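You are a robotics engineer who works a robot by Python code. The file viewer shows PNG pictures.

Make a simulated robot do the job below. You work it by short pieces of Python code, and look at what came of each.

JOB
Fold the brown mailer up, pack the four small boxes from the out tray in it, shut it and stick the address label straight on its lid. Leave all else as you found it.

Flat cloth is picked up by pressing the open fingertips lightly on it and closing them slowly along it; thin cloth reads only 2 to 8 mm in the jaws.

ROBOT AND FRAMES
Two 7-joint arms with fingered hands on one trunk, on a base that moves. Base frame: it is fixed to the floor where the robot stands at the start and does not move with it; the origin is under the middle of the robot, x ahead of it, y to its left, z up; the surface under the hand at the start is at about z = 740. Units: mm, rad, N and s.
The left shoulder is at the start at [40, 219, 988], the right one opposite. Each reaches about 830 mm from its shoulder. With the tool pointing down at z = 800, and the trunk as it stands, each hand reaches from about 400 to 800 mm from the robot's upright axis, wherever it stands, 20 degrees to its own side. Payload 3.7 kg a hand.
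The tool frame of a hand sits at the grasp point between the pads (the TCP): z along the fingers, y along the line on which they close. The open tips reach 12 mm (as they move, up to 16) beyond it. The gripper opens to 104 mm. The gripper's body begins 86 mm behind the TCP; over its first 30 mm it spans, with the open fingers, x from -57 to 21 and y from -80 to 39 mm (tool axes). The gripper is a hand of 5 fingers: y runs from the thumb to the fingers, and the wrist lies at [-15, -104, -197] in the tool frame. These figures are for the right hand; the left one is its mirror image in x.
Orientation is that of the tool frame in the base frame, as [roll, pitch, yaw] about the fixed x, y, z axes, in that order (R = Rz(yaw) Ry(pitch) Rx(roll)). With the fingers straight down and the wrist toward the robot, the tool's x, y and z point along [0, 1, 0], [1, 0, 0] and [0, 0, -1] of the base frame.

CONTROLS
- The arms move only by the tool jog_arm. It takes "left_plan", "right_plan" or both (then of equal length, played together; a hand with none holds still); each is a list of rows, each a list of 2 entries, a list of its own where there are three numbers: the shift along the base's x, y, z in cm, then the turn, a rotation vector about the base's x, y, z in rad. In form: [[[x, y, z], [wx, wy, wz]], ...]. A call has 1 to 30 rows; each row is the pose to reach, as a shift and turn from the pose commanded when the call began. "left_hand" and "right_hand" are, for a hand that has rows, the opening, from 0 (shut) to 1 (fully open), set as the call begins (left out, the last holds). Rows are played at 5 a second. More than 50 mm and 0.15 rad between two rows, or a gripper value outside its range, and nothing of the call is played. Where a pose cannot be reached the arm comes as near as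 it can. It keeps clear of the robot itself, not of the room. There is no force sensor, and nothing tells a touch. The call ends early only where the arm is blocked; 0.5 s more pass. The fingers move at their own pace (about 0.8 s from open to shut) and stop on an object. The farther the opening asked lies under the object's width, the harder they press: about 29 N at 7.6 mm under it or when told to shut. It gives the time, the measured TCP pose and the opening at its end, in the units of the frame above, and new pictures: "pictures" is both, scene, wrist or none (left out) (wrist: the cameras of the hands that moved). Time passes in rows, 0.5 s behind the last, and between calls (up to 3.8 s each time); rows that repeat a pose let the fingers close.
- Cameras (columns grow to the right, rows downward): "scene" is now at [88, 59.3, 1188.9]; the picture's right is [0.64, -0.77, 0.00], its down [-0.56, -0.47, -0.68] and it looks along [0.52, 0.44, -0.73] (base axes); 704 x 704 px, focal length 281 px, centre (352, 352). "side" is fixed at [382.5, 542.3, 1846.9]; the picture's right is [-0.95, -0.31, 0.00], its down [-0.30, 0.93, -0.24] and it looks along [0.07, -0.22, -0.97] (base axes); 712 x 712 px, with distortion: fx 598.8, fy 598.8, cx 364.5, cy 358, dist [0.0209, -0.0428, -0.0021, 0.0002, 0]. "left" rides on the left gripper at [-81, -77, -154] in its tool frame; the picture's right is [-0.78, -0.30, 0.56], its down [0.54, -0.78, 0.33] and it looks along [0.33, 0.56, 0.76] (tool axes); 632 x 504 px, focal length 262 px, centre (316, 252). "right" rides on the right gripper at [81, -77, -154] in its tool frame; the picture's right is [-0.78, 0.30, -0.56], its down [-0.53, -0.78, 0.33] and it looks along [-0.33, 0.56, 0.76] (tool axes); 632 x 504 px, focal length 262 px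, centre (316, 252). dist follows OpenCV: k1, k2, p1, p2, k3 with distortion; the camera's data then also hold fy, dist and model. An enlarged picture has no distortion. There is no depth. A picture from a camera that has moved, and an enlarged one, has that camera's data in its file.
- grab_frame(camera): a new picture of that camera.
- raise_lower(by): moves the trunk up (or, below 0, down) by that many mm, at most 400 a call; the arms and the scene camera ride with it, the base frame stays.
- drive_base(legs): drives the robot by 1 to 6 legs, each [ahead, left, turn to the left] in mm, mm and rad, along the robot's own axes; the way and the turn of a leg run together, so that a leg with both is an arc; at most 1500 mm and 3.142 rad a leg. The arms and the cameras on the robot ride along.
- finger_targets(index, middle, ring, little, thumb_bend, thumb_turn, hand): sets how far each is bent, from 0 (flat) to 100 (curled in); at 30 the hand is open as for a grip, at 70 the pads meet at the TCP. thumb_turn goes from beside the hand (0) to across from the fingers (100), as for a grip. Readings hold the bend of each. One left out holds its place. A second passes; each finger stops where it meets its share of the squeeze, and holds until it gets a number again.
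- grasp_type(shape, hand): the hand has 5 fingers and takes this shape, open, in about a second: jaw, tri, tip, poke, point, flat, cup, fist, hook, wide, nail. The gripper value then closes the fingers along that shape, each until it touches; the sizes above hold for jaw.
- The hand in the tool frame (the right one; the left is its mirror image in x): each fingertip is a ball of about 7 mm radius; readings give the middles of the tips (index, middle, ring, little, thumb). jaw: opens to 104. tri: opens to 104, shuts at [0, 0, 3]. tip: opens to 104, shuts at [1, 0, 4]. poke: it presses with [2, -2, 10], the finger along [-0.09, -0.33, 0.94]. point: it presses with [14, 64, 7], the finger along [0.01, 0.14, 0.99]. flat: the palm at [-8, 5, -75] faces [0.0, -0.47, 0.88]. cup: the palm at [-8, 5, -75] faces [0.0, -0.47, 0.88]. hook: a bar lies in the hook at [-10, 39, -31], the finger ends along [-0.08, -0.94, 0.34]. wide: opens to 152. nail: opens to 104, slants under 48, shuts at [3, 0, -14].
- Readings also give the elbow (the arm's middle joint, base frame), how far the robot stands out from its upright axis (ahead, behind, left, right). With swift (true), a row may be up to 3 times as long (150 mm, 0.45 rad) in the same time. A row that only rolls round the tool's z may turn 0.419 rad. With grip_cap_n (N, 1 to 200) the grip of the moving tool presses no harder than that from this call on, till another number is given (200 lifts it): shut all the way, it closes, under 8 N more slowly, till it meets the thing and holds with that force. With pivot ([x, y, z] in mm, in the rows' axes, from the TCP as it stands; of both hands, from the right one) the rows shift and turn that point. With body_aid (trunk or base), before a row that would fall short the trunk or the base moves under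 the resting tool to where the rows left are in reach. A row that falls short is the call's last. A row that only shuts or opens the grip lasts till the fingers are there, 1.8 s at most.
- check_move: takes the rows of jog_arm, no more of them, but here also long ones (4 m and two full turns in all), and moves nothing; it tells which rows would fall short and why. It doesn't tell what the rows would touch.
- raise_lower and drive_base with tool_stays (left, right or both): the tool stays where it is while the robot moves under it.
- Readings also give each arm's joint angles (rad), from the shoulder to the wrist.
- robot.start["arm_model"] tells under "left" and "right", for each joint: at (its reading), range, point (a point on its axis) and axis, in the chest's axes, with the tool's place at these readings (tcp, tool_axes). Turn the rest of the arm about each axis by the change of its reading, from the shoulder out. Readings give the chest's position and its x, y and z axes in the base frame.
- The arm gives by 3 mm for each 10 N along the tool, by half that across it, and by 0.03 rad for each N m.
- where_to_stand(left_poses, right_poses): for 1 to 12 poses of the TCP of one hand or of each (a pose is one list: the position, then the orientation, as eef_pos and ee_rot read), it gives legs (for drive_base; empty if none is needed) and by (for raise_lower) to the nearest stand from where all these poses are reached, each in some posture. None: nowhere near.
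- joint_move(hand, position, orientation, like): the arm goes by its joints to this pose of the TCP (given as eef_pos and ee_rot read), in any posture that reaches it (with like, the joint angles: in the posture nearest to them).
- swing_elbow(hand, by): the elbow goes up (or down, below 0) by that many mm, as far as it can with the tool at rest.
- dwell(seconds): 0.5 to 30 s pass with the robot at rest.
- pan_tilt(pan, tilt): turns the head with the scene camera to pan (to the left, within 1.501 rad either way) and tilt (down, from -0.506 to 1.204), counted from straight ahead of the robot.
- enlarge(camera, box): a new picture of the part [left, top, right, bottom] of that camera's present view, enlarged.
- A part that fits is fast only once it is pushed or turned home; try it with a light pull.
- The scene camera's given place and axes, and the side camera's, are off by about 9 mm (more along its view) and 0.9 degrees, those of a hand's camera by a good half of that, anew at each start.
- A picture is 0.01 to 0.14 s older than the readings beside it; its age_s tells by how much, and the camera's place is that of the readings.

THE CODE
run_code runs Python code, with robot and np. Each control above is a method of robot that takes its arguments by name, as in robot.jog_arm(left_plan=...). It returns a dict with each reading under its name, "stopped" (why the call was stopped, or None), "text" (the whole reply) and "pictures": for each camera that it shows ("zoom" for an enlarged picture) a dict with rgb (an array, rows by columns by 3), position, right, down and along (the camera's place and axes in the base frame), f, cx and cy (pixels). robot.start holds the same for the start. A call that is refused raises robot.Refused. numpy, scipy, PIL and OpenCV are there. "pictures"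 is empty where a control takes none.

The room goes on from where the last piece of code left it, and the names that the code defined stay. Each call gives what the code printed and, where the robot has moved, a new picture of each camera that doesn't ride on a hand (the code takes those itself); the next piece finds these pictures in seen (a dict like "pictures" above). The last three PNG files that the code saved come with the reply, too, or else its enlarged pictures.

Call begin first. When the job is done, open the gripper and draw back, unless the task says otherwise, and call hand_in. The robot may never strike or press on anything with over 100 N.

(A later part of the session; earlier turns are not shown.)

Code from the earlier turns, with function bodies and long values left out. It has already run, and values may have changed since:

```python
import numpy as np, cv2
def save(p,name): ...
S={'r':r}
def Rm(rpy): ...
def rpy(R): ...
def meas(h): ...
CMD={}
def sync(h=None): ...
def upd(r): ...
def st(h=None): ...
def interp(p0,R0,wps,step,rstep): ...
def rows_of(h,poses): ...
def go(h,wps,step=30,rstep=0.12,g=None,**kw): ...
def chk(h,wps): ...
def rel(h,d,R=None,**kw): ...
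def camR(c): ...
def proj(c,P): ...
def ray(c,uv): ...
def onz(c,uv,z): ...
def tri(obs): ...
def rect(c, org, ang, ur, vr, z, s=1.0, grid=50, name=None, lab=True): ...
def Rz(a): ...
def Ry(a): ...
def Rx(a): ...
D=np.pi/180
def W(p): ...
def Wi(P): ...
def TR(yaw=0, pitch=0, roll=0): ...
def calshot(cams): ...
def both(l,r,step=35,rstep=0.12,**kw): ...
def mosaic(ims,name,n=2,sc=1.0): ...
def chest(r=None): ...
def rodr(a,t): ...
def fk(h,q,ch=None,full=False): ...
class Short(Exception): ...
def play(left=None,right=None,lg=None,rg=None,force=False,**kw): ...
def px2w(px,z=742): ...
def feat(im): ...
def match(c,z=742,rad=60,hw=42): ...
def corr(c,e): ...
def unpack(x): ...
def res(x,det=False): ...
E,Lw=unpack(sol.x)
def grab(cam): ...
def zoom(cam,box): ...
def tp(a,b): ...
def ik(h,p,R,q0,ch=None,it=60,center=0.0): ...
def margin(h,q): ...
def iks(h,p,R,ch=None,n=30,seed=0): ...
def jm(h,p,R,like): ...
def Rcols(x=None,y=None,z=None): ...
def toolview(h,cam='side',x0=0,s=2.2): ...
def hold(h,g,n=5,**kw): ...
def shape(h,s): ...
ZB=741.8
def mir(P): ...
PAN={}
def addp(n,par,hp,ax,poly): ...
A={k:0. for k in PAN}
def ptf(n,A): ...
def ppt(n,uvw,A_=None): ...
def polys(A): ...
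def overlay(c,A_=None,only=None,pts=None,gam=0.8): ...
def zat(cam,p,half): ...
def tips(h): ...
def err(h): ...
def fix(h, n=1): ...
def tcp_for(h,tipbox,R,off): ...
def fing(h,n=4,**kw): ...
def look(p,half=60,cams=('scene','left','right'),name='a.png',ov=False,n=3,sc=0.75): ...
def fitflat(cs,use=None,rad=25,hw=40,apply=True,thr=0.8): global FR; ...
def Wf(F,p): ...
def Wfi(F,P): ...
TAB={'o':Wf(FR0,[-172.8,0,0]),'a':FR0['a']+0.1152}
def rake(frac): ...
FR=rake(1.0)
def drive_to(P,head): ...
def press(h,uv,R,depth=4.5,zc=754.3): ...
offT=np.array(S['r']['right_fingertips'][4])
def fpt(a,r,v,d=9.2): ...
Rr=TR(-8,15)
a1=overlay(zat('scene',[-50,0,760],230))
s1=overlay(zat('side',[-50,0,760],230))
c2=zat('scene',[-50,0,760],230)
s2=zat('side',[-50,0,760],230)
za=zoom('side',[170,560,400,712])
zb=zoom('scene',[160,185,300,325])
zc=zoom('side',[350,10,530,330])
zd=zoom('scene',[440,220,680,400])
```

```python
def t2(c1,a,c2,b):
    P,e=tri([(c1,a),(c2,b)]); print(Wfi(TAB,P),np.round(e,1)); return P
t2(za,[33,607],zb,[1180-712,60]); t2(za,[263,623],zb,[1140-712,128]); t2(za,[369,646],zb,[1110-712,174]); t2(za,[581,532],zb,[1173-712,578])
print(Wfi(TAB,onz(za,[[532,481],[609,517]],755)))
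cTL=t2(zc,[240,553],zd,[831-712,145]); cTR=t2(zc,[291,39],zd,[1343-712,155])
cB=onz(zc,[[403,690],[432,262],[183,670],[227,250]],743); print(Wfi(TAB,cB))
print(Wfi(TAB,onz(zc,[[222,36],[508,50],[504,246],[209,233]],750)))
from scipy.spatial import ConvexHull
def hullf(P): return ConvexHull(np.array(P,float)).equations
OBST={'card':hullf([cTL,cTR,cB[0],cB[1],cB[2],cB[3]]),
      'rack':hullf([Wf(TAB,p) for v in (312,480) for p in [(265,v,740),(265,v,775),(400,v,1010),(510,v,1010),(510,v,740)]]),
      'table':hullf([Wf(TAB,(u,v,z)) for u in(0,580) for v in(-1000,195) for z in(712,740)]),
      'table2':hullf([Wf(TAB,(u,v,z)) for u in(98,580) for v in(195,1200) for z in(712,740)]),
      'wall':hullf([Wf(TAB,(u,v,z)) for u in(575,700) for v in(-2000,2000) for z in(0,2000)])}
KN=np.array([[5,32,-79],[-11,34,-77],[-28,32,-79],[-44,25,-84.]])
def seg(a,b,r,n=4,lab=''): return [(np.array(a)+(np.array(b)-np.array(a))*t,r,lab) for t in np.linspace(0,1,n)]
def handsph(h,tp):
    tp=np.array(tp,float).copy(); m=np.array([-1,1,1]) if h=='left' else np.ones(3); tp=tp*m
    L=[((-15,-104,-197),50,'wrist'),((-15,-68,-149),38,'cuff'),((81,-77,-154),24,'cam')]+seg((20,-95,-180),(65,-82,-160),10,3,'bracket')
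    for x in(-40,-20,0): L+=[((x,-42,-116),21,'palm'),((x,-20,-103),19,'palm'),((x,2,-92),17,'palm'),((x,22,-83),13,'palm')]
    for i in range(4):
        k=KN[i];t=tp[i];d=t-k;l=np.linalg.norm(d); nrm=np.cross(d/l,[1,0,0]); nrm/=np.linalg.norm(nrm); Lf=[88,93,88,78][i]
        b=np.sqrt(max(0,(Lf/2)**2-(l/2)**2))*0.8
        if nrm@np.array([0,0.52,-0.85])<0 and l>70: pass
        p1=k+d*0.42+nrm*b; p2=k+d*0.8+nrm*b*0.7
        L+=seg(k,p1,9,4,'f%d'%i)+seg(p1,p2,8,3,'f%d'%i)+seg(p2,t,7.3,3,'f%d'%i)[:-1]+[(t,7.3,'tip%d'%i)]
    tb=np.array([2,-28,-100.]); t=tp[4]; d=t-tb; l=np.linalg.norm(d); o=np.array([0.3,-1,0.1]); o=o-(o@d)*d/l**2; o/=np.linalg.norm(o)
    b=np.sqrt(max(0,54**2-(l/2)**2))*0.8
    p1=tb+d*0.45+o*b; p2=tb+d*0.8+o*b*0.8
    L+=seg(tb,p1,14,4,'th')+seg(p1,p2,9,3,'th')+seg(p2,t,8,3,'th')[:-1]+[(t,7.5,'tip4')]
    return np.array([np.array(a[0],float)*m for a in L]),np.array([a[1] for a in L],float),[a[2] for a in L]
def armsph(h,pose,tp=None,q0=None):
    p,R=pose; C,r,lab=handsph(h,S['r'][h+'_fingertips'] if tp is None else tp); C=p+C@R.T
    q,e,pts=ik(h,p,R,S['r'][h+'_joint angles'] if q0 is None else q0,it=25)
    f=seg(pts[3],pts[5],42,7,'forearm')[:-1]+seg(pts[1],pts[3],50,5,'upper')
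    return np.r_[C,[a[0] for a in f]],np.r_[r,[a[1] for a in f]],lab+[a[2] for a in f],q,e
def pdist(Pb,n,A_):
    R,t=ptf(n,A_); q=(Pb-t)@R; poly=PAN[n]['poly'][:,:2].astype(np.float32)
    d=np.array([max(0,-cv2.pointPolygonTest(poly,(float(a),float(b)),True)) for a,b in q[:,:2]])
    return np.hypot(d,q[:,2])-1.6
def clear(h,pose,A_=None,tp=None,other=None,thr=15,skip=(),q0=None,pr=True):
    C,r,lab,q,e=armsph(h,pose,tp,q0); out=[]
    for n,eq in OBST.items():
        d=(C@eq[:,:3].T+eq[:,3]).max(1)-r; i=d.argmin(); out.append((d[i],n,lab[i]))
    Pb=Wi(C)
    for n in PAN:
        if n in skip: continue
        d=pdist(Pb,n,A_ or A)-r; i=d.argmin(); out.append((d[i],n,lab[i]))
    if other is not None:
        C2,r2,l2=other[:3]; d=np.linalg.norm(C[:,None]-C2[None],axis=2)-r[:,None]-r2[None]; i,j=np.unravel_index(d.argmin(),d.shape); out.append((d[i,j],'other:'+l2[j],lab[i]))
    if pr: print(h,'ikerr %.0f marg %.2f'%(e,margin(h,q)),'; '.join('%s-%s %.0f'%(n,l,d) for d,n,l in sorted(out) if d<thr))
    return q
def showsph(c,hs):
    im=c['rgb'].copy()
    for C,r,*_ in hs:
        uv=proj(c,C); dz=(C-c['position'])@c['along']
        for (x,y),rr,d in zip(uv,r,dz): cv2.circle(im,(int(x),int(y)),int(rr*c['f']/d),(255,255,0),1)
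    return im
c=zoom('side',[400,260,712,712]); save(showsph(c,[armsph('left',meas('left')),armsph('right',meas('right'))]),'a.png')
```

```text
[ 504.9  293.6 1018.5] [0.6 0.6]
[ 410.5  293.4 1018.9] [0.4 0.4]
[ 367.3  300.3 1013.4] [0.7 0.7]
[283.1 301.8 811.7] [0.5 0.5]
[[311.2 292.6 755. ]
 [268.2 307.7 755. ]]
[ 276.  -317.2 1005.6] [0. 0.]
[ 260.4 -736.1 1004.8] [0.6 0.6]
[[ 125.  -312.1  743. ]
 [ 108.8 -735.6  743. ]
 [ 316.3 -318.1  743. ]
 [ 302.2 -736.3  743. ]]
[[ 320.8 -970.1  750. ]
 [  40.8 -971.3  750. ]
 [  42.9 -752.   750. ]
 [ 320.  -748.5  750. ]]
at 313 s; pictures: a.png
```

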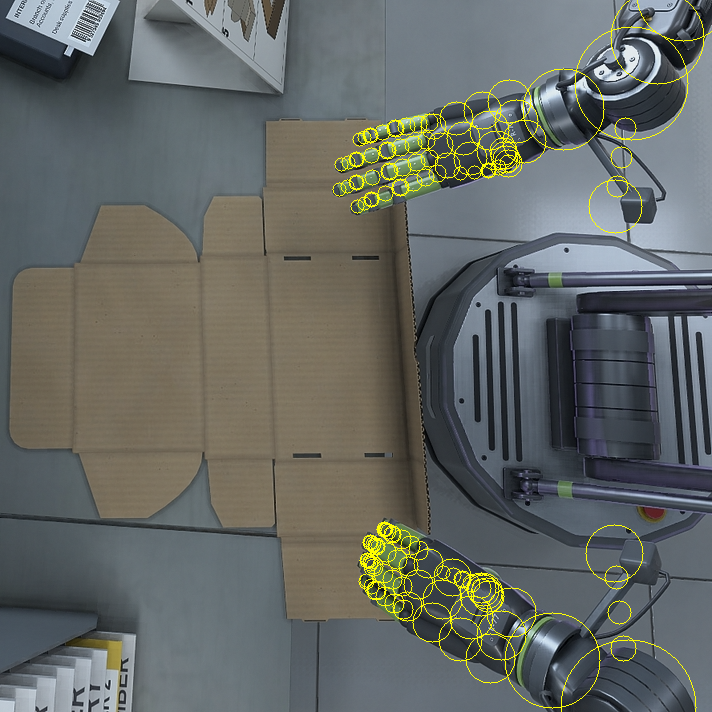

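```python
OBST['rack']=hullf([Wf(TAB,p) for v in (290,480) for p in [(265,v,740),(265,v,775),(365,v,1020),(510,v,1020),(510,v,740)]])
import inspect
_hs=handsph
def handsph(h,tp):
    C,r,lab=_hs(h,tp); i=lab.index('cam'); C[i]=np.array([86,-86,-166])*([-1,1,1] if h=='left' else 1); r[i]=24
    return C,r,lab
shape('left','flat'); fing('left',thumb_bend=0,thumb_turn=0); print(S['r']['left_fingertips'])
shape('right','jaw'); hold('right',1.0); hold('right',1.0); JAWR=np.array(S['r']['right_fingertips']); print(JAWR)
FLATL=np.array(S['r']['left_fingertips'])
def bpt(a,r,v,d=9.0):
    a=a*D; return [76.7+r*np.cos(a)+d*np.sin(a),v,ZB+r*np.sin(a)-d*np.cos(a)]
FRsave=FR; FR={'o':Wf(TAB,[38,-25,0]),'a':TAB['a']}
oI=FLATL[0]; q=None
def lpose(a): return tcp_for('left',bpt(a,66,98),TR(-92-14*min(1,a/110),18),oI)
for a in [15,30,50,70,90,110,133]:
    A2=dict(A,b=a); pr_=tcp_for('right',[40 if a<=90 else -8,20,750],TR(10,3),JAWR[1])
    print(a); q=clear('left',lpose(a),A2,q0=q,other=armsph('right',pr_),thr=25); clear('right',pr_,A2,thr=20,skip=['base'])
FR=FRsave
```

```text
[[-11.7, 96.3, -24.9], [10.0, 104.6, -19.2], [33.0, 96.6, -23.8], [54.6, 75.4, -36.2], [-107.6, -46.6, -90.2]]
[[  6.4  59.1   2.4]
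 [-11.   59.1   3.8]
 [-28.5  60.2   0.1]
 [-42.8  56.9 -18.6]
 [  0.1 -59.1   2.5]]
15
left ikerr 142 marg 0.43 wl-f1 -9; b-f0 -7; ebl-f0 -5; lid-f1 -3; table-tip1 0; rack-wrist 17; il-tip4 17; table2-tip4 21
right ikerr 0 marg 0.77 f-th -13; table-tip1 3
30
left ikerr 127 marg 0.03 wl-f1 -10; b-f0 -9; ebl-f0 -6; lid-f0 -4; table-tip1 17; rack-wrist 20
right ikerr 0 marg 0.77 f-th -13; table-tip1 3
50
left ikerr 124 marg 0.43 wl-f0 -9; b-f0 -6; lid-f0 -5; ebl-f0 -4
right ikerr 0 marg 0.77 f-th -13; table-tip1 3
70
left ikerr 102 marg 0.03 b-f0 -1; wl-f0 -1; lid-f0 -1; ebl-f0 0
right ikerr 0 marg 0.77 f-th -13; table-tip1 3
90
left ikerr 96 marg 0.43 b-tip0 0; lid-f0 4; wl-f0 4; ebl-f0 5
right ikerr 0 marg 0.77 f-th -13; table-tip1 3
110
left ikerr 74 marg 0.03 b-tip0 0; lid-f0 6; wl-f0 8; ebl-f0 8
right ikerr 0 marg 0.67 table-tip1 3; f-palm 4
133
left ikerr 62 marg 0.43 b-tip0 0; lid-tip0 7; ebl-f0 10; wl-f0 11
right ikerr 0 marg 0.67 t-wrist 2; table-tip1 3; f-palm 4; lid-f3 8
at 322 s; pictures: scene, side
```

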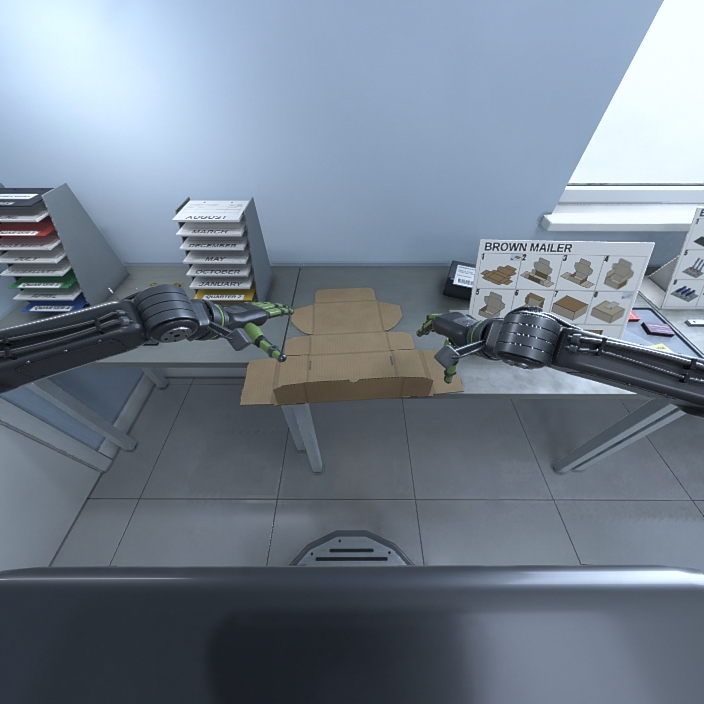

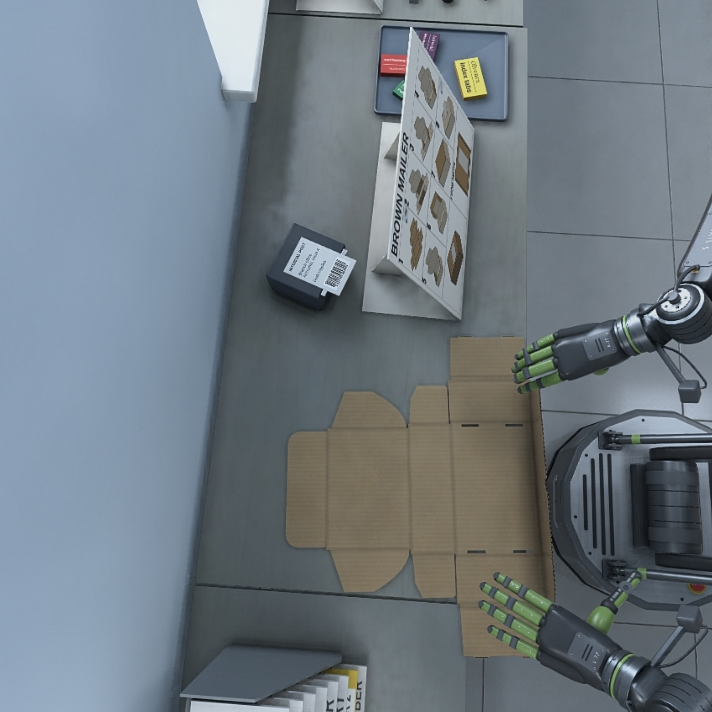

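```python
both((W([-20,190,1020]),TR(-40,5)),(W([-40,-150,1020]),TR(15,5)))
print(Wfi(TAB,onz(corr(seen['scene'],E['scene']),[[317,471]],0)))
drive_to(Wf(TAB,[-425,70,0]),TAB['a']-20*D)
r=upd(robot.raise_lower(by=-90)); sync(); upd(robot.pan_tilt(pan=0.2,tilt=0.85)); st()
FRsave=FR; FR={'o':Wf(TAB,[38,-25,0]),'a':TAB['a']}
def lpose(a): return tcp_for('left',bpt(a,66,98),TR(-92-14*min(1,a/110),18,-8),oI)
q=None
for a in [22,50,90,133]:
    A2=dict(A,b=a); pr_=tcp_for('right',[-3,20,750],TR(12,3),JAWR[1])
    p_,R_=lpose(a); print(a,Wi(p_+FLATL@R_.T)[:,2]); q=clear('left',lpose(a),A2,q0=q,other=armsph('right',pr_),thr=25); clear('right',pr_,A2,thr=20,skip=['base'])
FR=FRsave
```

```text
[[ 46.8 162.2   0. ]]
robot at [-469.7  106.5 1145.5] -24.086724517914742
left pos [203.3 528.9 931.3] err [-1.1  0.7  0.1] rerr [0.0, 0.0, 0.0] w 168.7 q [1.62, 1.052, -1.429, 1.943, 1.45, -1.026, 0.309] elb [-47.0, 855.0, 1070.8]
right pos [169.7 188.1 928.9] err [-0.1  0.  -0.5] rerr [-0.0, 0.002, -0.002] w 97.4 q [1.539, 0.915, -1.333, 2.03, 1.121, -1.246, 0.826] elb [-116.5, -86.3, 1058.4]
22 [758.2 752.5 751.3 753.6 788.2]
left ikerr 0 marg 0.47 wl-f1 -10; b-f0 -9; rack-wrist -6; ebl-f0 -5; lid-f0 -5; table-tip2 4
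right ikerr 0 marg 0.51 table-tip1 3; f-palm 5
50 [786.6 780.9 779.7 782.  816.6]
left ikerr 0 marg 0.48 wl-f0 -7; b-f0 -4; lid-f0 -4; ebl-f0 -2; rack-wrist 6
right ikerr 0 marg 0.51 table-tip1 3; f-palm 5
90 [807.8 802.1 800.9 803.2 837.8]
left ikerr 0 marg 0.49 b-tip0 0; lid-f0 5; wl-f0 6; ebl-f0 7
right ikerr 0 marg 0.51 table-tip1 3; f-palm 5
133 [796.2 790.5 789.3 791.6 826.2]
left ikerr 0 marg 0.49 b-tip0 0; lid-tip0 7; ebl-tip0 10; wl-tip0 11
right ikerr 0 marg 0.51 t-wrist -4; table-tip1 3; lid-f3 3; f-palm 5; b-f3 16
at 331 s; pictures: scene, side
```

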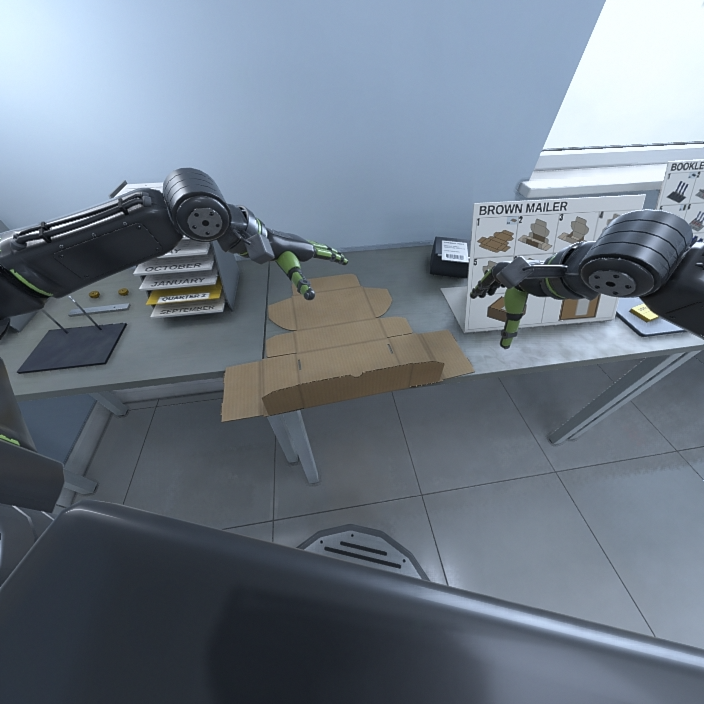

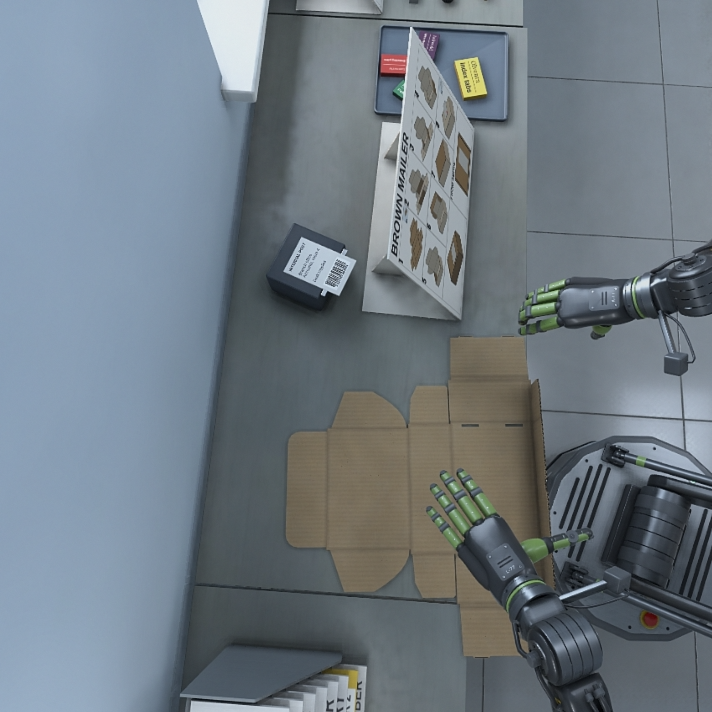

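```python
go('left',(W([60,200,930]),TR(-65,10)))
hold('right',0.5)
go('right',[(W([-73,0,900]),TR(0,0)),(W([-73,0,801]),None)],step=25); print(fix('right'))
hold('right',0.0,n=7,grip_cap_n=20); print(S['r']['right_grip_width'],tips('right'),err('right'))
def carry(h,F1,step=6):
    global FR
    p=Wi(CMD[h][0]); R=Rz(-FR['a'])@CMD[h][1]
    n=int(np.ceil(max(np.linalg.norm(F1['o']-FR['o'])/step,abs(F1['a']-FR['a'])/0.015)))+1
    L=[]
    for i in range(1,n+1):
        F={'o':FR['o']+(F1['o']-FR['o'])*i/n,'a':FR['a']+(F1['a']-FR['a'])*i/n}; L.append((Wf(F,p),Rz(F['a'])@R))
    play(**{h:L}); FR=F
carry('right',{'o':Wf(TAB,[38,-25,0]),'a':TAB['a']})
s2=zat('side',[100,0,743],330); fitflat([s2],use=[0,1,2,3,4,5,6,7,8,9,10,11,12,16,18])
print(Wfi(TAB,FR['o']),(FR['a']-TAB['a'])/D); save(overlay(s2),'a.png')
```

```text
[-0.5 -2.3 -0.4]
0.3 [[-70.2   8.5 795.9]
 [-70.  -11.  798.5]
 [-70.8 -27.5 800.8]
 [-70.7 -43.6 812.6]
 [-82.9   0.9 797.6]] [-0.7 -0.8 -1. ]
fit n 13 shift [ 0.4 -3.6] deg -1.95 med res 0.35
[ 38.4 -28.6   0. ] -1.952205729617269
at 345 s; pictures: scene, side, a.png
```

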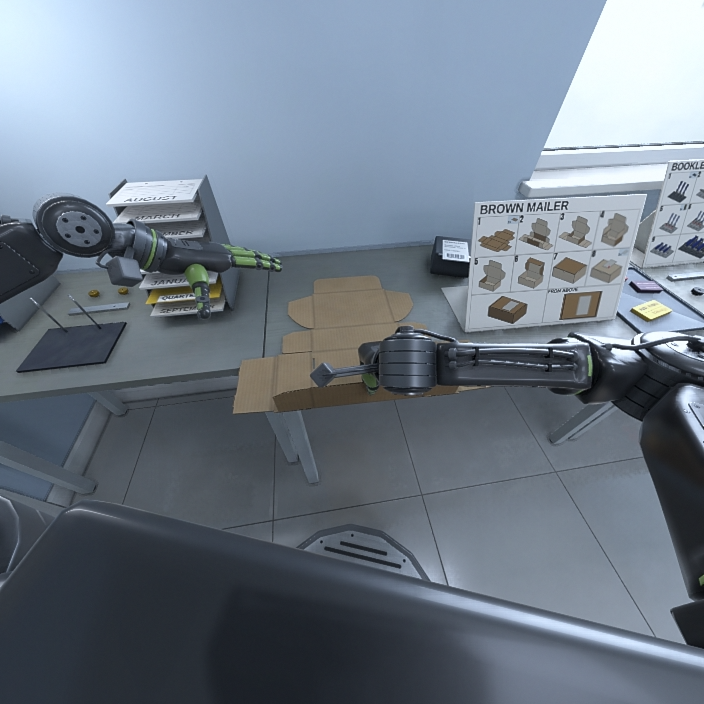

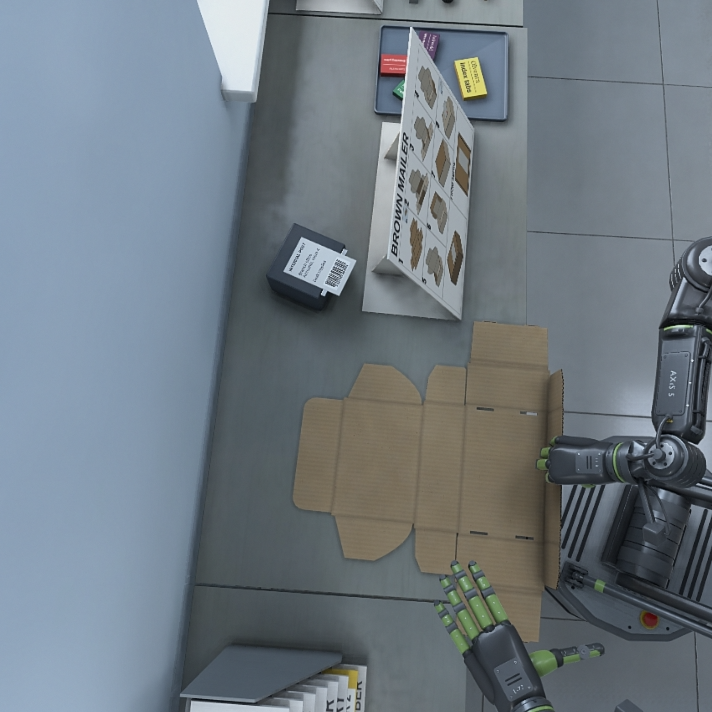

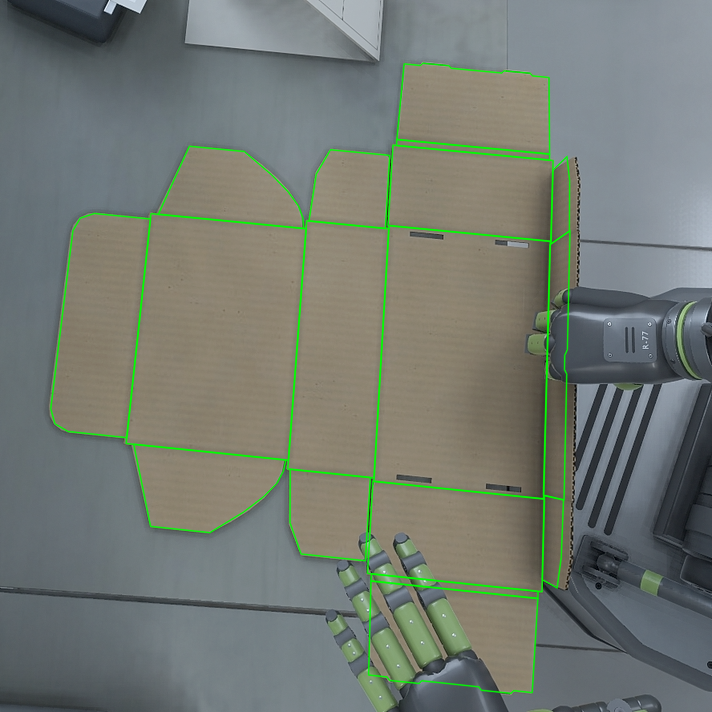

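```python
P0r=CMD['right']; pe=Wf(TAB,[0,0,740]); axv=Rz(TAB['a'])@np.array([0,1,0.])
def tiltpose(t):
    Rt=rodr(axv,-t*D); return (pe+Rt@(P0r[0]-pe),Rt@P0r[1])
play(right=[tiltpose(t) for t in np.arange(1.5,16.6,1.5)]); print(err('right'),S['r']['right_grip_width'])
c2=zat('scene',[120,0,780],330); l2=grab('left'); s2=zat('side',[100,0,760],330)
mosaic([c2,l2,s2],'a.png',n=3,sc=0.8)
```

```text
[-1.7 -1.4  0.6] 0.3
at 348 s; pictures: scene, side, a.png
```

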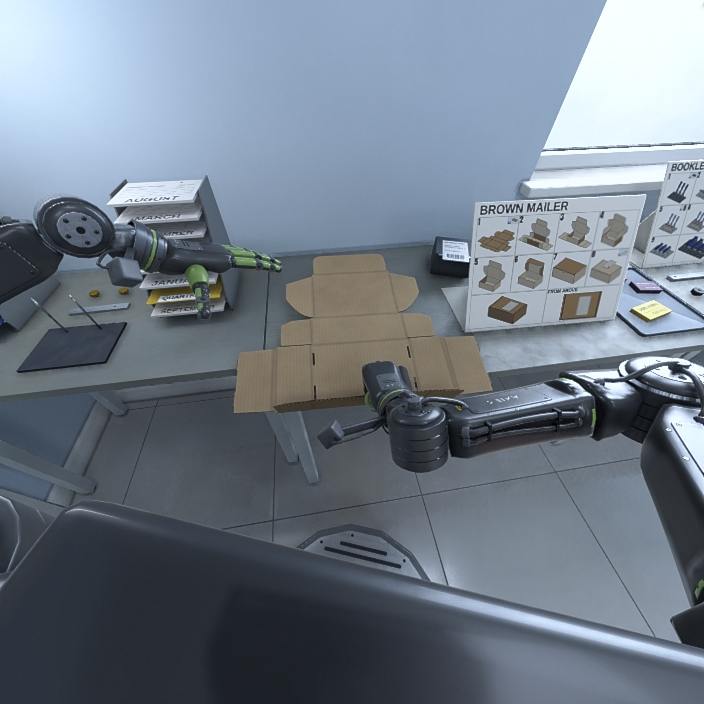

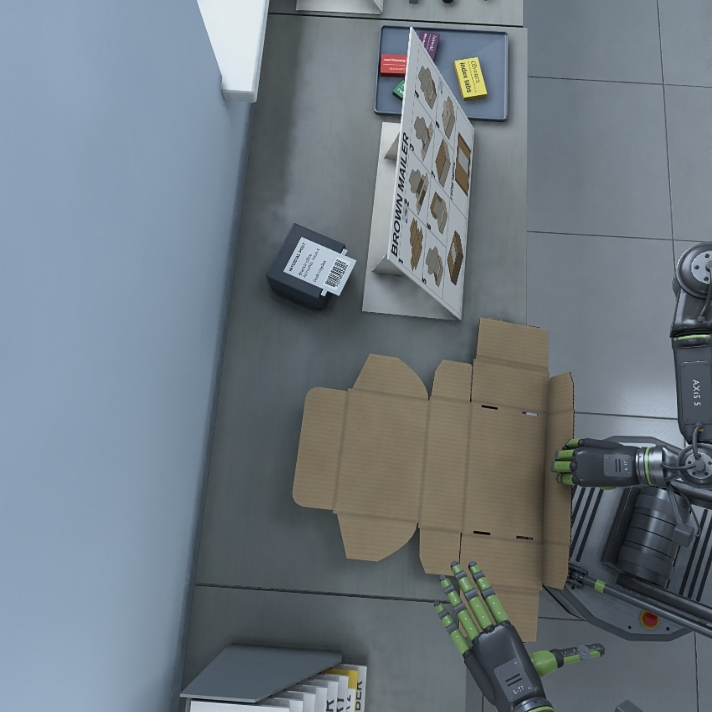

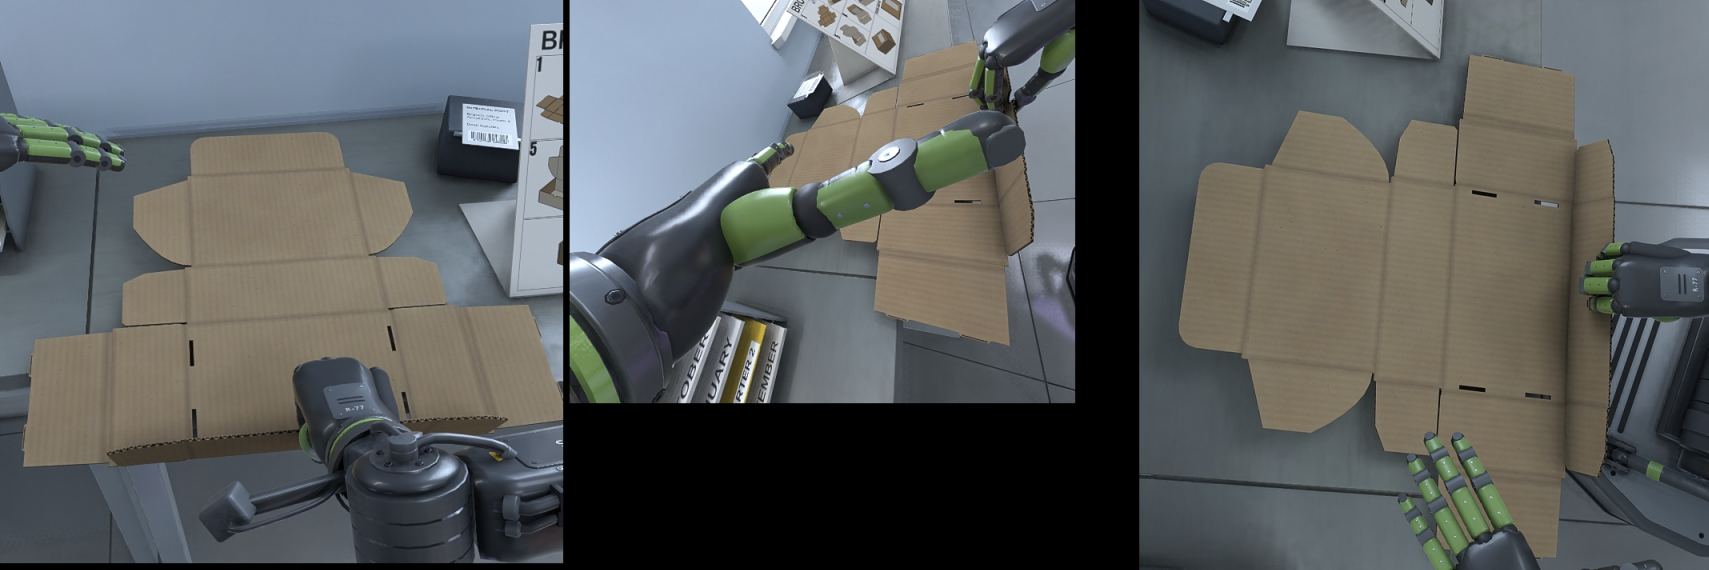

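```python
def t3(obs,sc=0.8,offs=(0,712,1424)):
    P,e=tri([(c,[uv[0]/sc-o,uv[1]/sc]) for c,uv,o in obs]); print(Wi(P),np.round(e,1)); return Wi(P)
t3([(c2,[123,326],0),(s2,[1438,453],1424)])   # ear near corner
t3([(c2,[124,283],0),(s2,[1388,452],1424)])   # ear far corner
t3([(c2,[135,196],0),(s2,[1263,428],1424)])   # wing far
t3([(c2,[134,228],0),(s2,[1311,432],1424)])   # wing near
t3([(c2,[191,352],0),(s2,[1472,389],1424)])   # slot
t3([(c2,[36,339],0),(l2,[875,311],712)])   # side far corner
def lpose(a,v=98,dz=0): 
    p=bpt(a,66,v); p[2]+=dz
    return tcp_for('left',p,TR(-80-24*min(1,max(0,a-20)/90),18,-8),oI)
for a,v in [(28,215),(28,150),(28,98),(50,98),(70,98),(90,98),(133,98)]:
    p_,R_=lpose(a,v); print(a,Wi(p_+FLATL@R_.T)[[0,4]]); clear('left',(p_,R_),dict(A,b=a),thr=30)
```

```text
[ 75.5 182.6 777.6] [0.8 0.8]
[131.6 183.8 789.5] [1.3 1.3]
[268.4 171.3 810.6] [0.9 0.9]
[216.7 171.9 800.5] [0.1 0.1]
[ 39.7 111.1 765.2] [0.1 0.1]
[ 70.6 279.1 772.4] [1.7 1.7]
28 [[139.2 215.  764.8]
 [ 32.2 361.8 794.9]]
left ikerr 0 marg 0.25 table-tip2 11; table2-tip2 11; rack-palm 18; ebl-tip0 21
28 [[139.2 150.  764.8]
 [ 32.2 296.8 794.9]]
left ikerr 0 marg 0.33 ebl-f0 -8; table-tip2 11; wl-f1 15; rack-palm 21; b-tip0 28
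28 [[139.2  98.  764.8]
 [ 32.2 244.8 794.9]]
left ikerr 0 marg 0.39 wl-f1 -9; b-f0 -8; ebl-f0 -6; lid-f0 -3; table-tip2 11
50 [[126.   98.  786.6]
 [ 34.6 254.9 816.6]]
left ikerr 0 marg 0.41 wl-f0 -8; b-f0 -6; ebl-f0 -4; lid-f0 -4
70 [[107.7  98.  800.7]
 [ 31.3 262.7 830.8]]
left ikerr 0 marg 0.42 b-f0 -1; wl-f0 -1; lid-f0 -0; ebl-f0 1
90 [[ 85.7  98.  807.8]
 [ 24.9 269.1 837.8]]
left ikerr 0 marg 0.43 b-tip0 0; lid-f0 4; wl-f0 5; ebl-f0 6
133 [[ 38.3  98.  796.2]
 [ -6.3 274.  826.2]]
left ikerr 0 marg 0.43 b-tip0 0; lid-tip0 7; ebl-tip0 10; wl-tip0 11
at 348 s; pictures: none, as the robot has not moved
```

```python
go('left',[lpose(28,215,90),lpose(28,215,15)],step=25); print(fix('left'))
go('left',[lpose(28,215),lpose(28,98)],step=12); print(err('left'),tips('left'))
c1=zat('scene',[120,80,780],260)
play(right=[tiltpose(t) for t in np.arange(15,-0.1,-1.5)]); print(err('right'),err('left'),tips('left')[0])
c2=zat('scene',[120,80,780],260); s2=zat('side',[100,0,760],330)
mosaic([c1,c2,s2],'a.png',n=3,sc=0.8)
```

```text
[ 1.7  0.3 -1.3]
[-0.8  1.2  0.1] [[138.6  99.9 764.9]
 [160.   91.6 759.5]
 [182.1 102.6 758.2]
 [202.  128.5 760.3]
 [ 32.1 246.9 795.1]]
[-1.2 -0.4  0. ] [-0.8  1.6 -0.3] [137.9 100.3 763.7]
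at 357 s; pictures: scene, side, a.png
```

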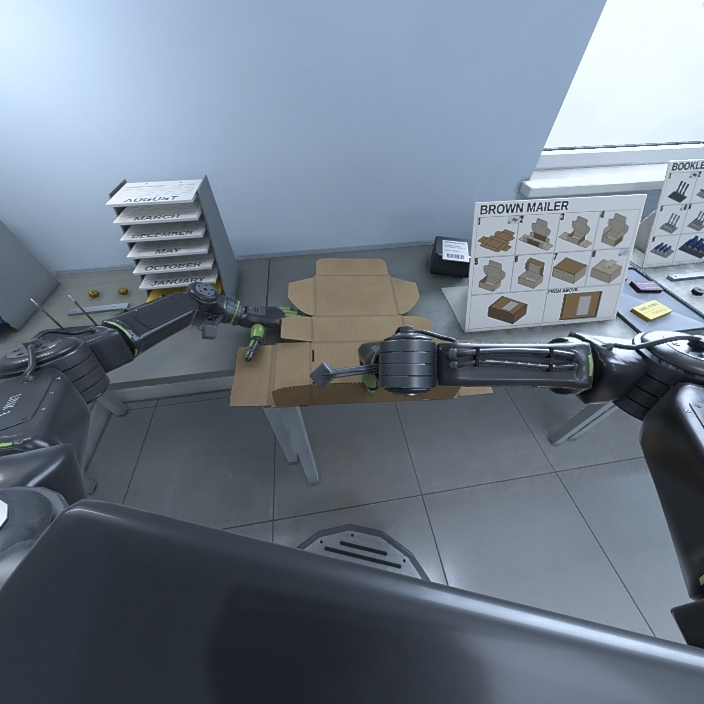

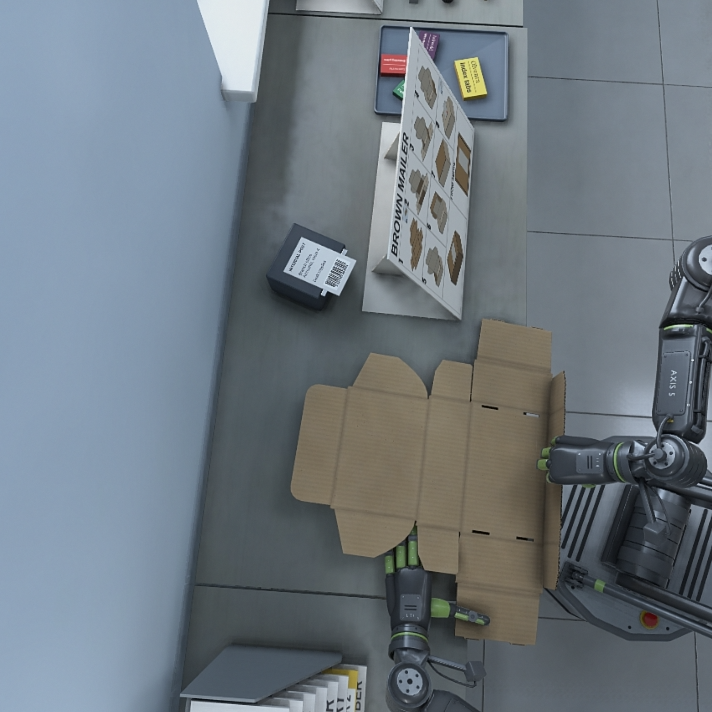

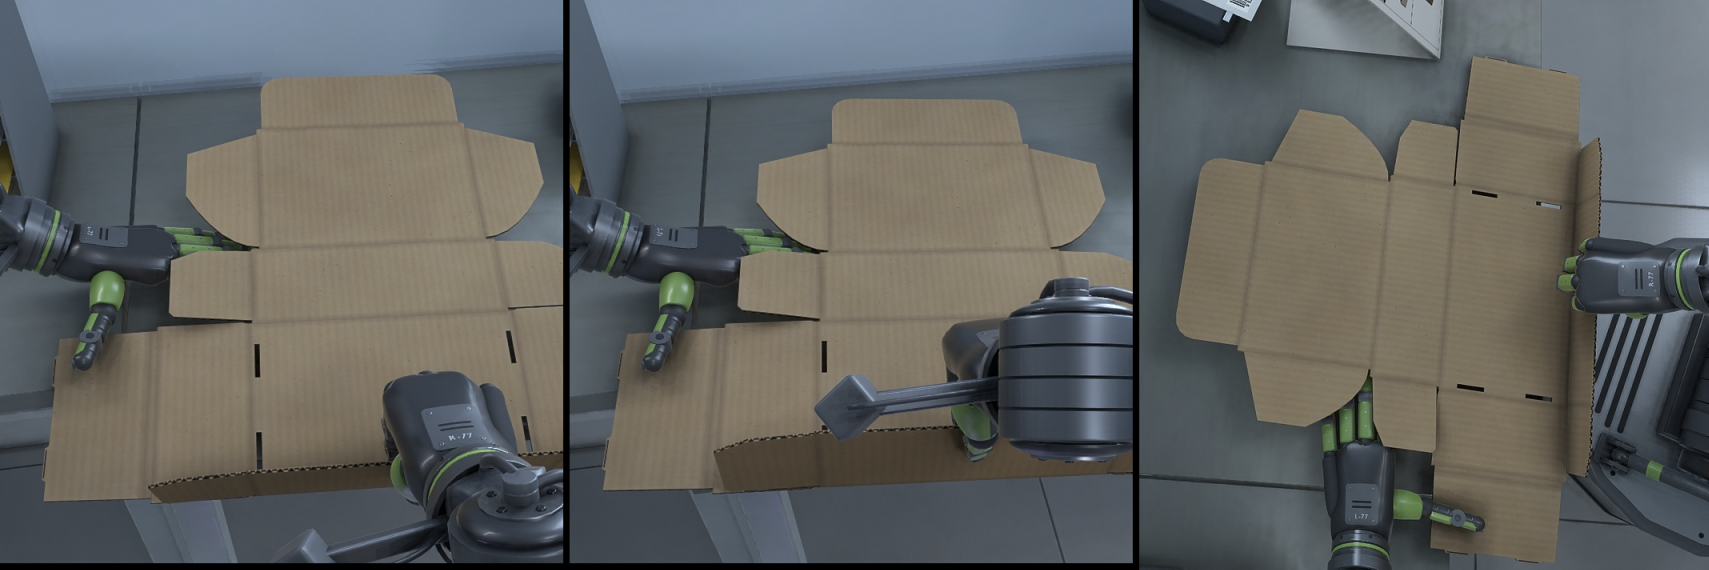

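```python
t3([(c2,[824,356],712),(s2,[1470,387],1424)]); t3([(c2,[738,308],712),(s2,[1434,451],1424)]); t3([(c2,[823,446],712),(s2,[1538,397],1424)])
go('right',(CMD['right'][0]+W([14,0,0])-W([0,0,0]),None),step=5)
hold('right',1.0,n=7)
pr_=tcp_for('right',[5,20,790],TR(10,3),JAWR[1]); 
go('right',pr_,step=12); print(err('right'),tips('right'))
c2=zat('scene',[60,40,760],260); s2=zat('side',[60,0,760],300)
mosaic([overlay(c2),overlay(s2)],'a.png',n=2,sc=1)
```

```text
[ 43.2 109.5 771.6] [0.5 0.5]
[ 83.2 179.1 798.5] [0.7 0.7]
[-37.3 113.9 754.5] [1.2 1.2]
[-0.6 -1.8  0.1] [[   0.1   34.1  790.8]
 [   4.1   18.2  789.9]
 [   7.1    2.8  794.4]
 [   7.2  -14.1  812.9]
 [-113.4    8.8  785.8]]
at 366 s; pictures: scene, side, a.png
```

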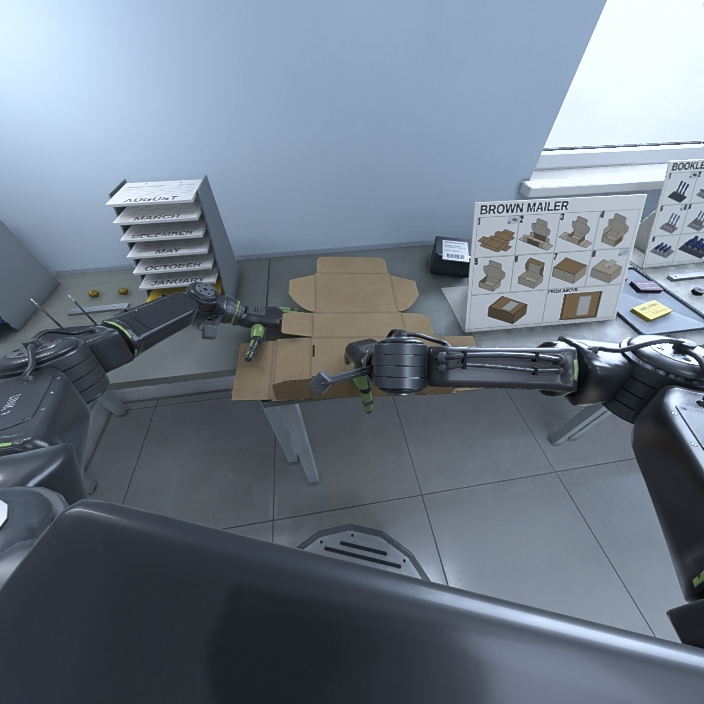

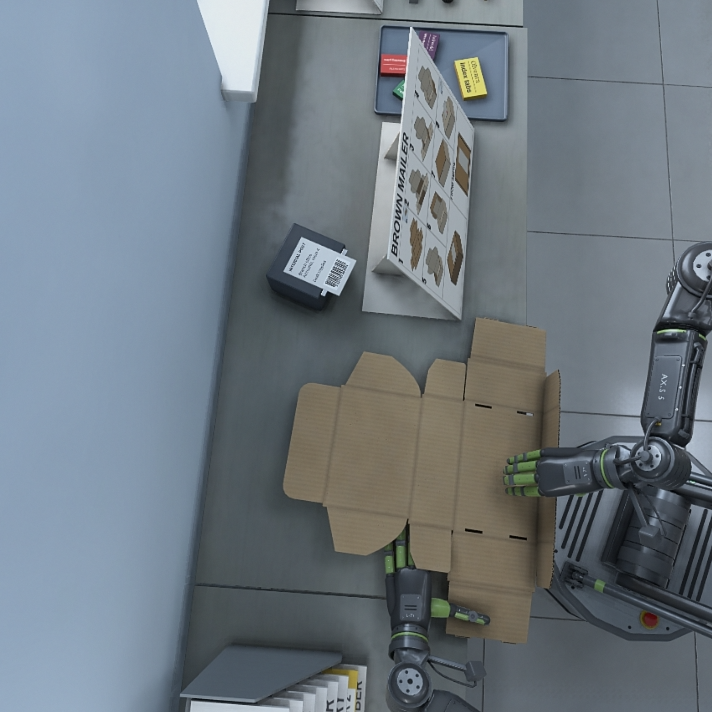

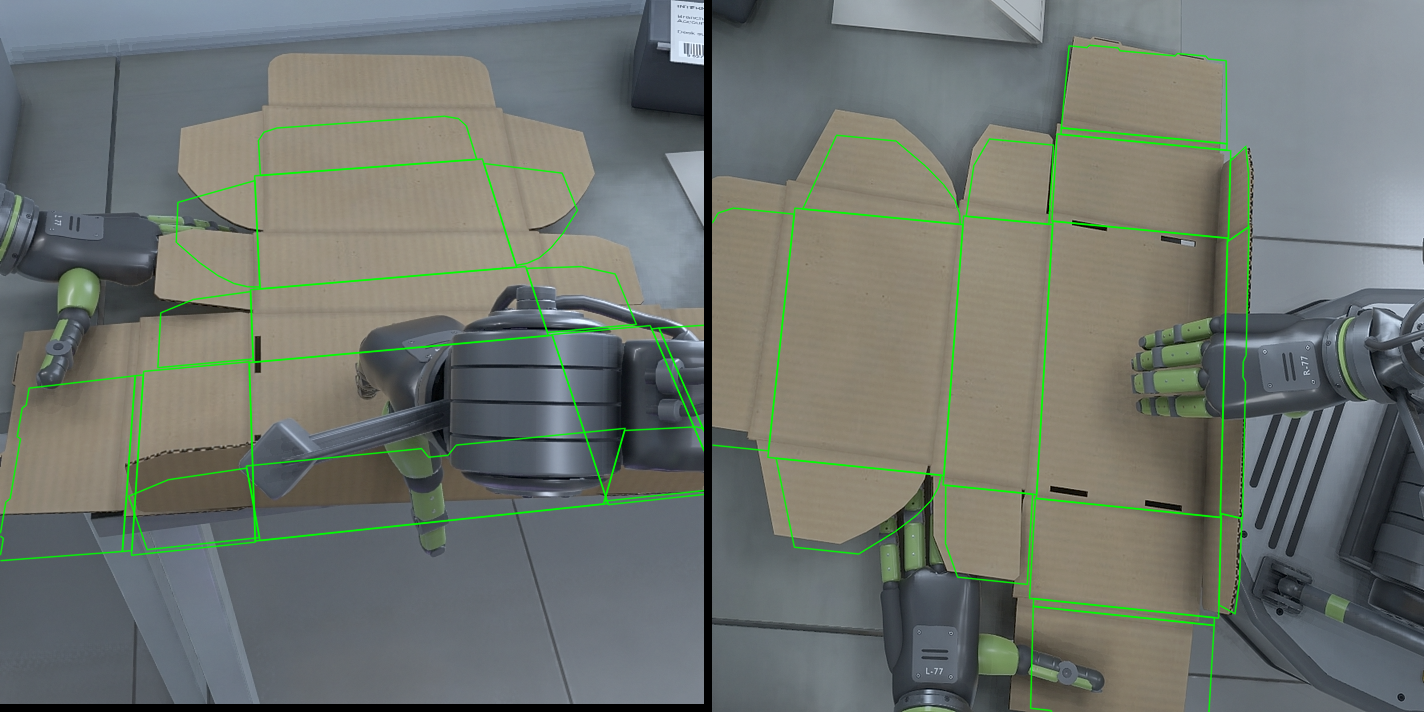

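```python
go('right',[tcp_for('right',[10,25,775],TR(6,3),JAWR[1]),tcp_for('right',[10,25,744],TR(6,3),JAWR[1])],step=5); print(err('right'),tips('right'),err('left'),tips('left')[0])
s2=zat('side',[40,0,760],320); fitflat([s2],use=[10,11,12,16,17,18,19],rad=25)
print(Wfi(TAB,FR['o']),(FR['a']-TAB['a'])/D); A['b']=30
c2=zat('scene',[60,40,760],260)
mosaic([overlay(c2),overlay(s2)],'a.png',n=2,sc=1); print(tips('right'),tips('left'))
```

```text
[ 0.2 -0.8  9.7] [[   7.1   40.2  756.5]
 [  10.    23.   756.9]
 [  11.6    8.4  759.9]
 [   9.9   -8.6  778.2]
 [-107.7   23.2  747.4]] [-1.   1.5 -2.3] [138.  100.6 755.8]
fit n 3 shift [12.2 -0.4] deg -3.06 med res 0.19
[ 50.6 -29.5   0. ] -5.011239844255445
[[  -7.3   40.3  756.5]
 [  -3.5   23.3  756.9]
 [  -1.1    8.8  759.9]
 [  -1.9   -8.3  778.2]
 [-121.    17.2  747.4]] [[120.2 107.6 755.8]
 [142.5  99.5 756.1]
 [164.  111.8 754.9]
 [182.5 138.6 757.4]
 [  7.2 246.6 793.5]]
at 369 s; pictures: scene, side, a.png
```

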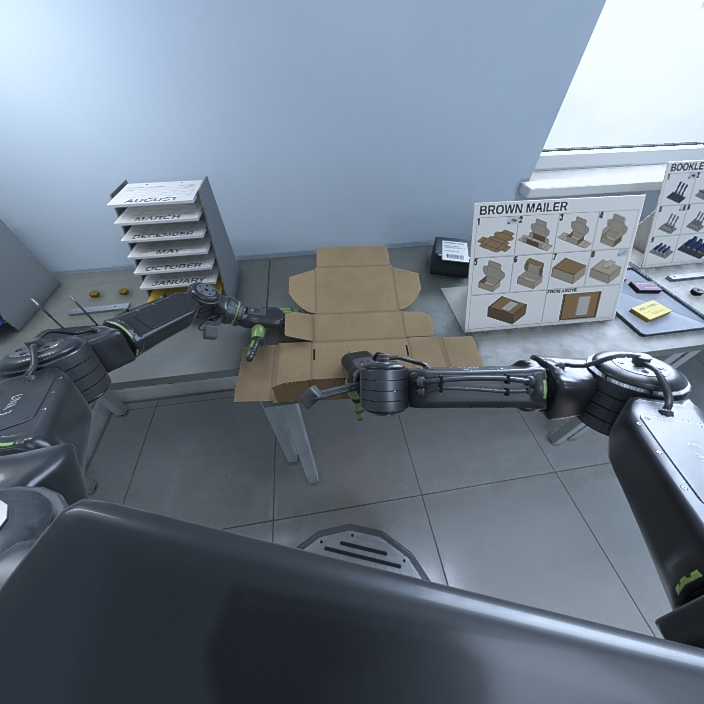

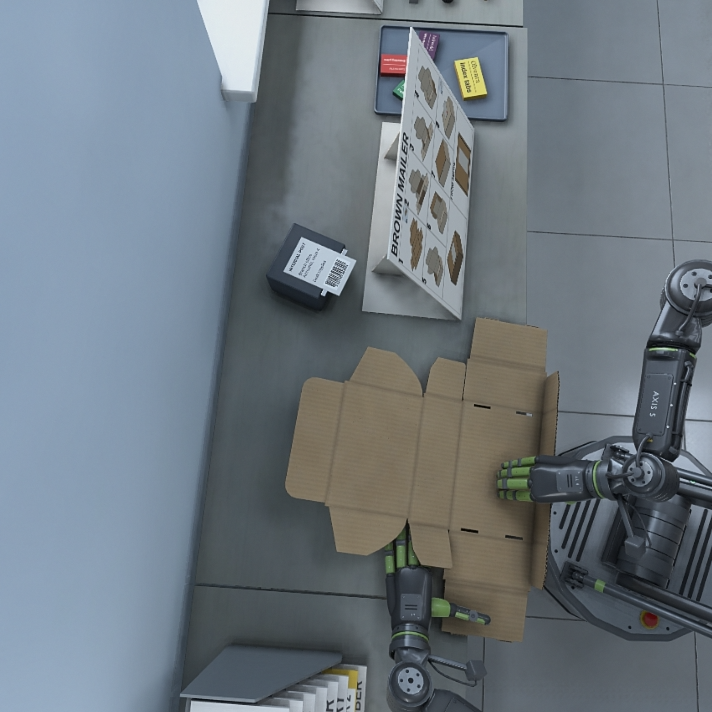

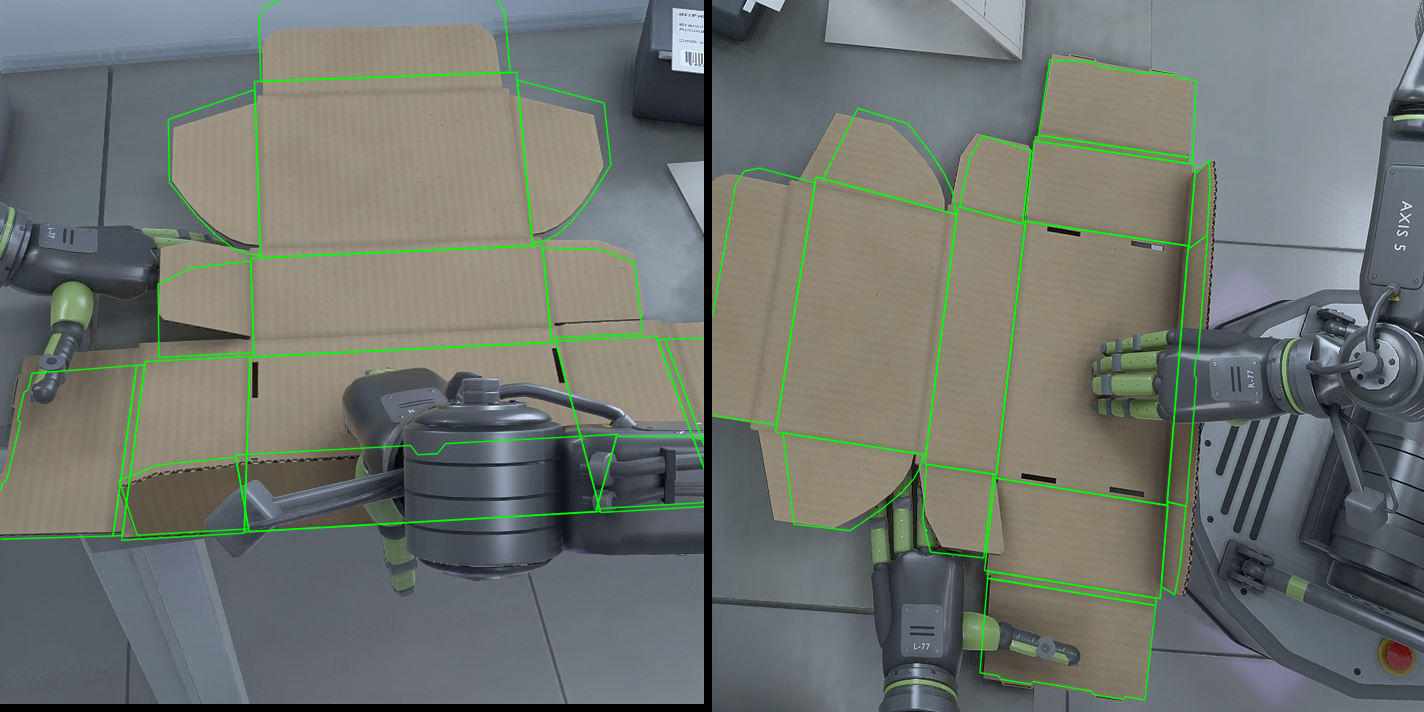

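```python
def rr(a): return np.interp(a,[28,36,55,90,115,140],[62,85,105,105,74,70])
def lpose(a,v=92,r=None): 
    return tcp_for('left',bpt(a,rr(a) if r is None else r,v),TR(np.interp(a,[30,60,110],[-78,-86,-100]),18,-8),oI)
for a in [30,36,45,55,70,90,115,135]:
    print(a,np.round(bpt(a,rr(a),92)),end=' '); clear('left',lpose(a),dict(A,b=a),thr=25)
print(Wi(CMD['left'][0]+CMD['left'][1]@oI), S['r']['right_fingertips'])
clear('right',meas('right'),thr=20)
```

```text
30 [140.  92. 768.] left ikerr 0 marg 0.46 wl-f1 -9; ebl-f0 -6; b-f0 -6; lid-f0 -2; table-tip2 14
36 [151.  92. 784.] left ikerr 0 marg 0.47 wl-f1 -9; lid-f0 -5; b-f0 3; ebl-f0 7; rack-wrist 17
45 [150.  92. 802.] left ikerr 0 marg 0.48 wl-f0 -9; lid-f0 -4; b-tip0 9; rack-wrist 15; ebl-f0 16
55 [144.  92. 823.] left ikerr 0 marg 0.49 wl-f0 -10; lid-f0 -2; b-tip0 16; rack-wrist 17
70 [121.  92. 837.] left ikerr 0 marg 0.49 wl-f0 -2; lid-f0 0; b-tip0 15; ebl-tip0 24
90 [ 86.  92. 847.] left ikerr 0 marg 0.49 lid-tip0 1; wl-f0 4; b-tip0 14; ebl-tip0 24
115 [ 54.  92. 813.] left ikerr 0 marg 0.50 b-tip0 -2; lid-tip0 4; wl-f0 8; ebl-f0 10
135 [ 33.  92. 798.] left ikerr 0 marg 0.50 b-tip0 -4; lid-tip0 5; wl-f0 10; ebl-f0 10
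[121.5 105.1 764.8] [[5.5, 57.7, 3.1], [-11.9, 58.9, 2.7], [-26.6, 59.3, -0.3], [-43.3, 57.5, -18.9], [0.1, -58.6, 1.8]]
right ikerr 0 marg 0.56 base-tip0 6; f-palm 8; table-tip0 9
at 369 s; pictures: none, as the robot has not moved
```

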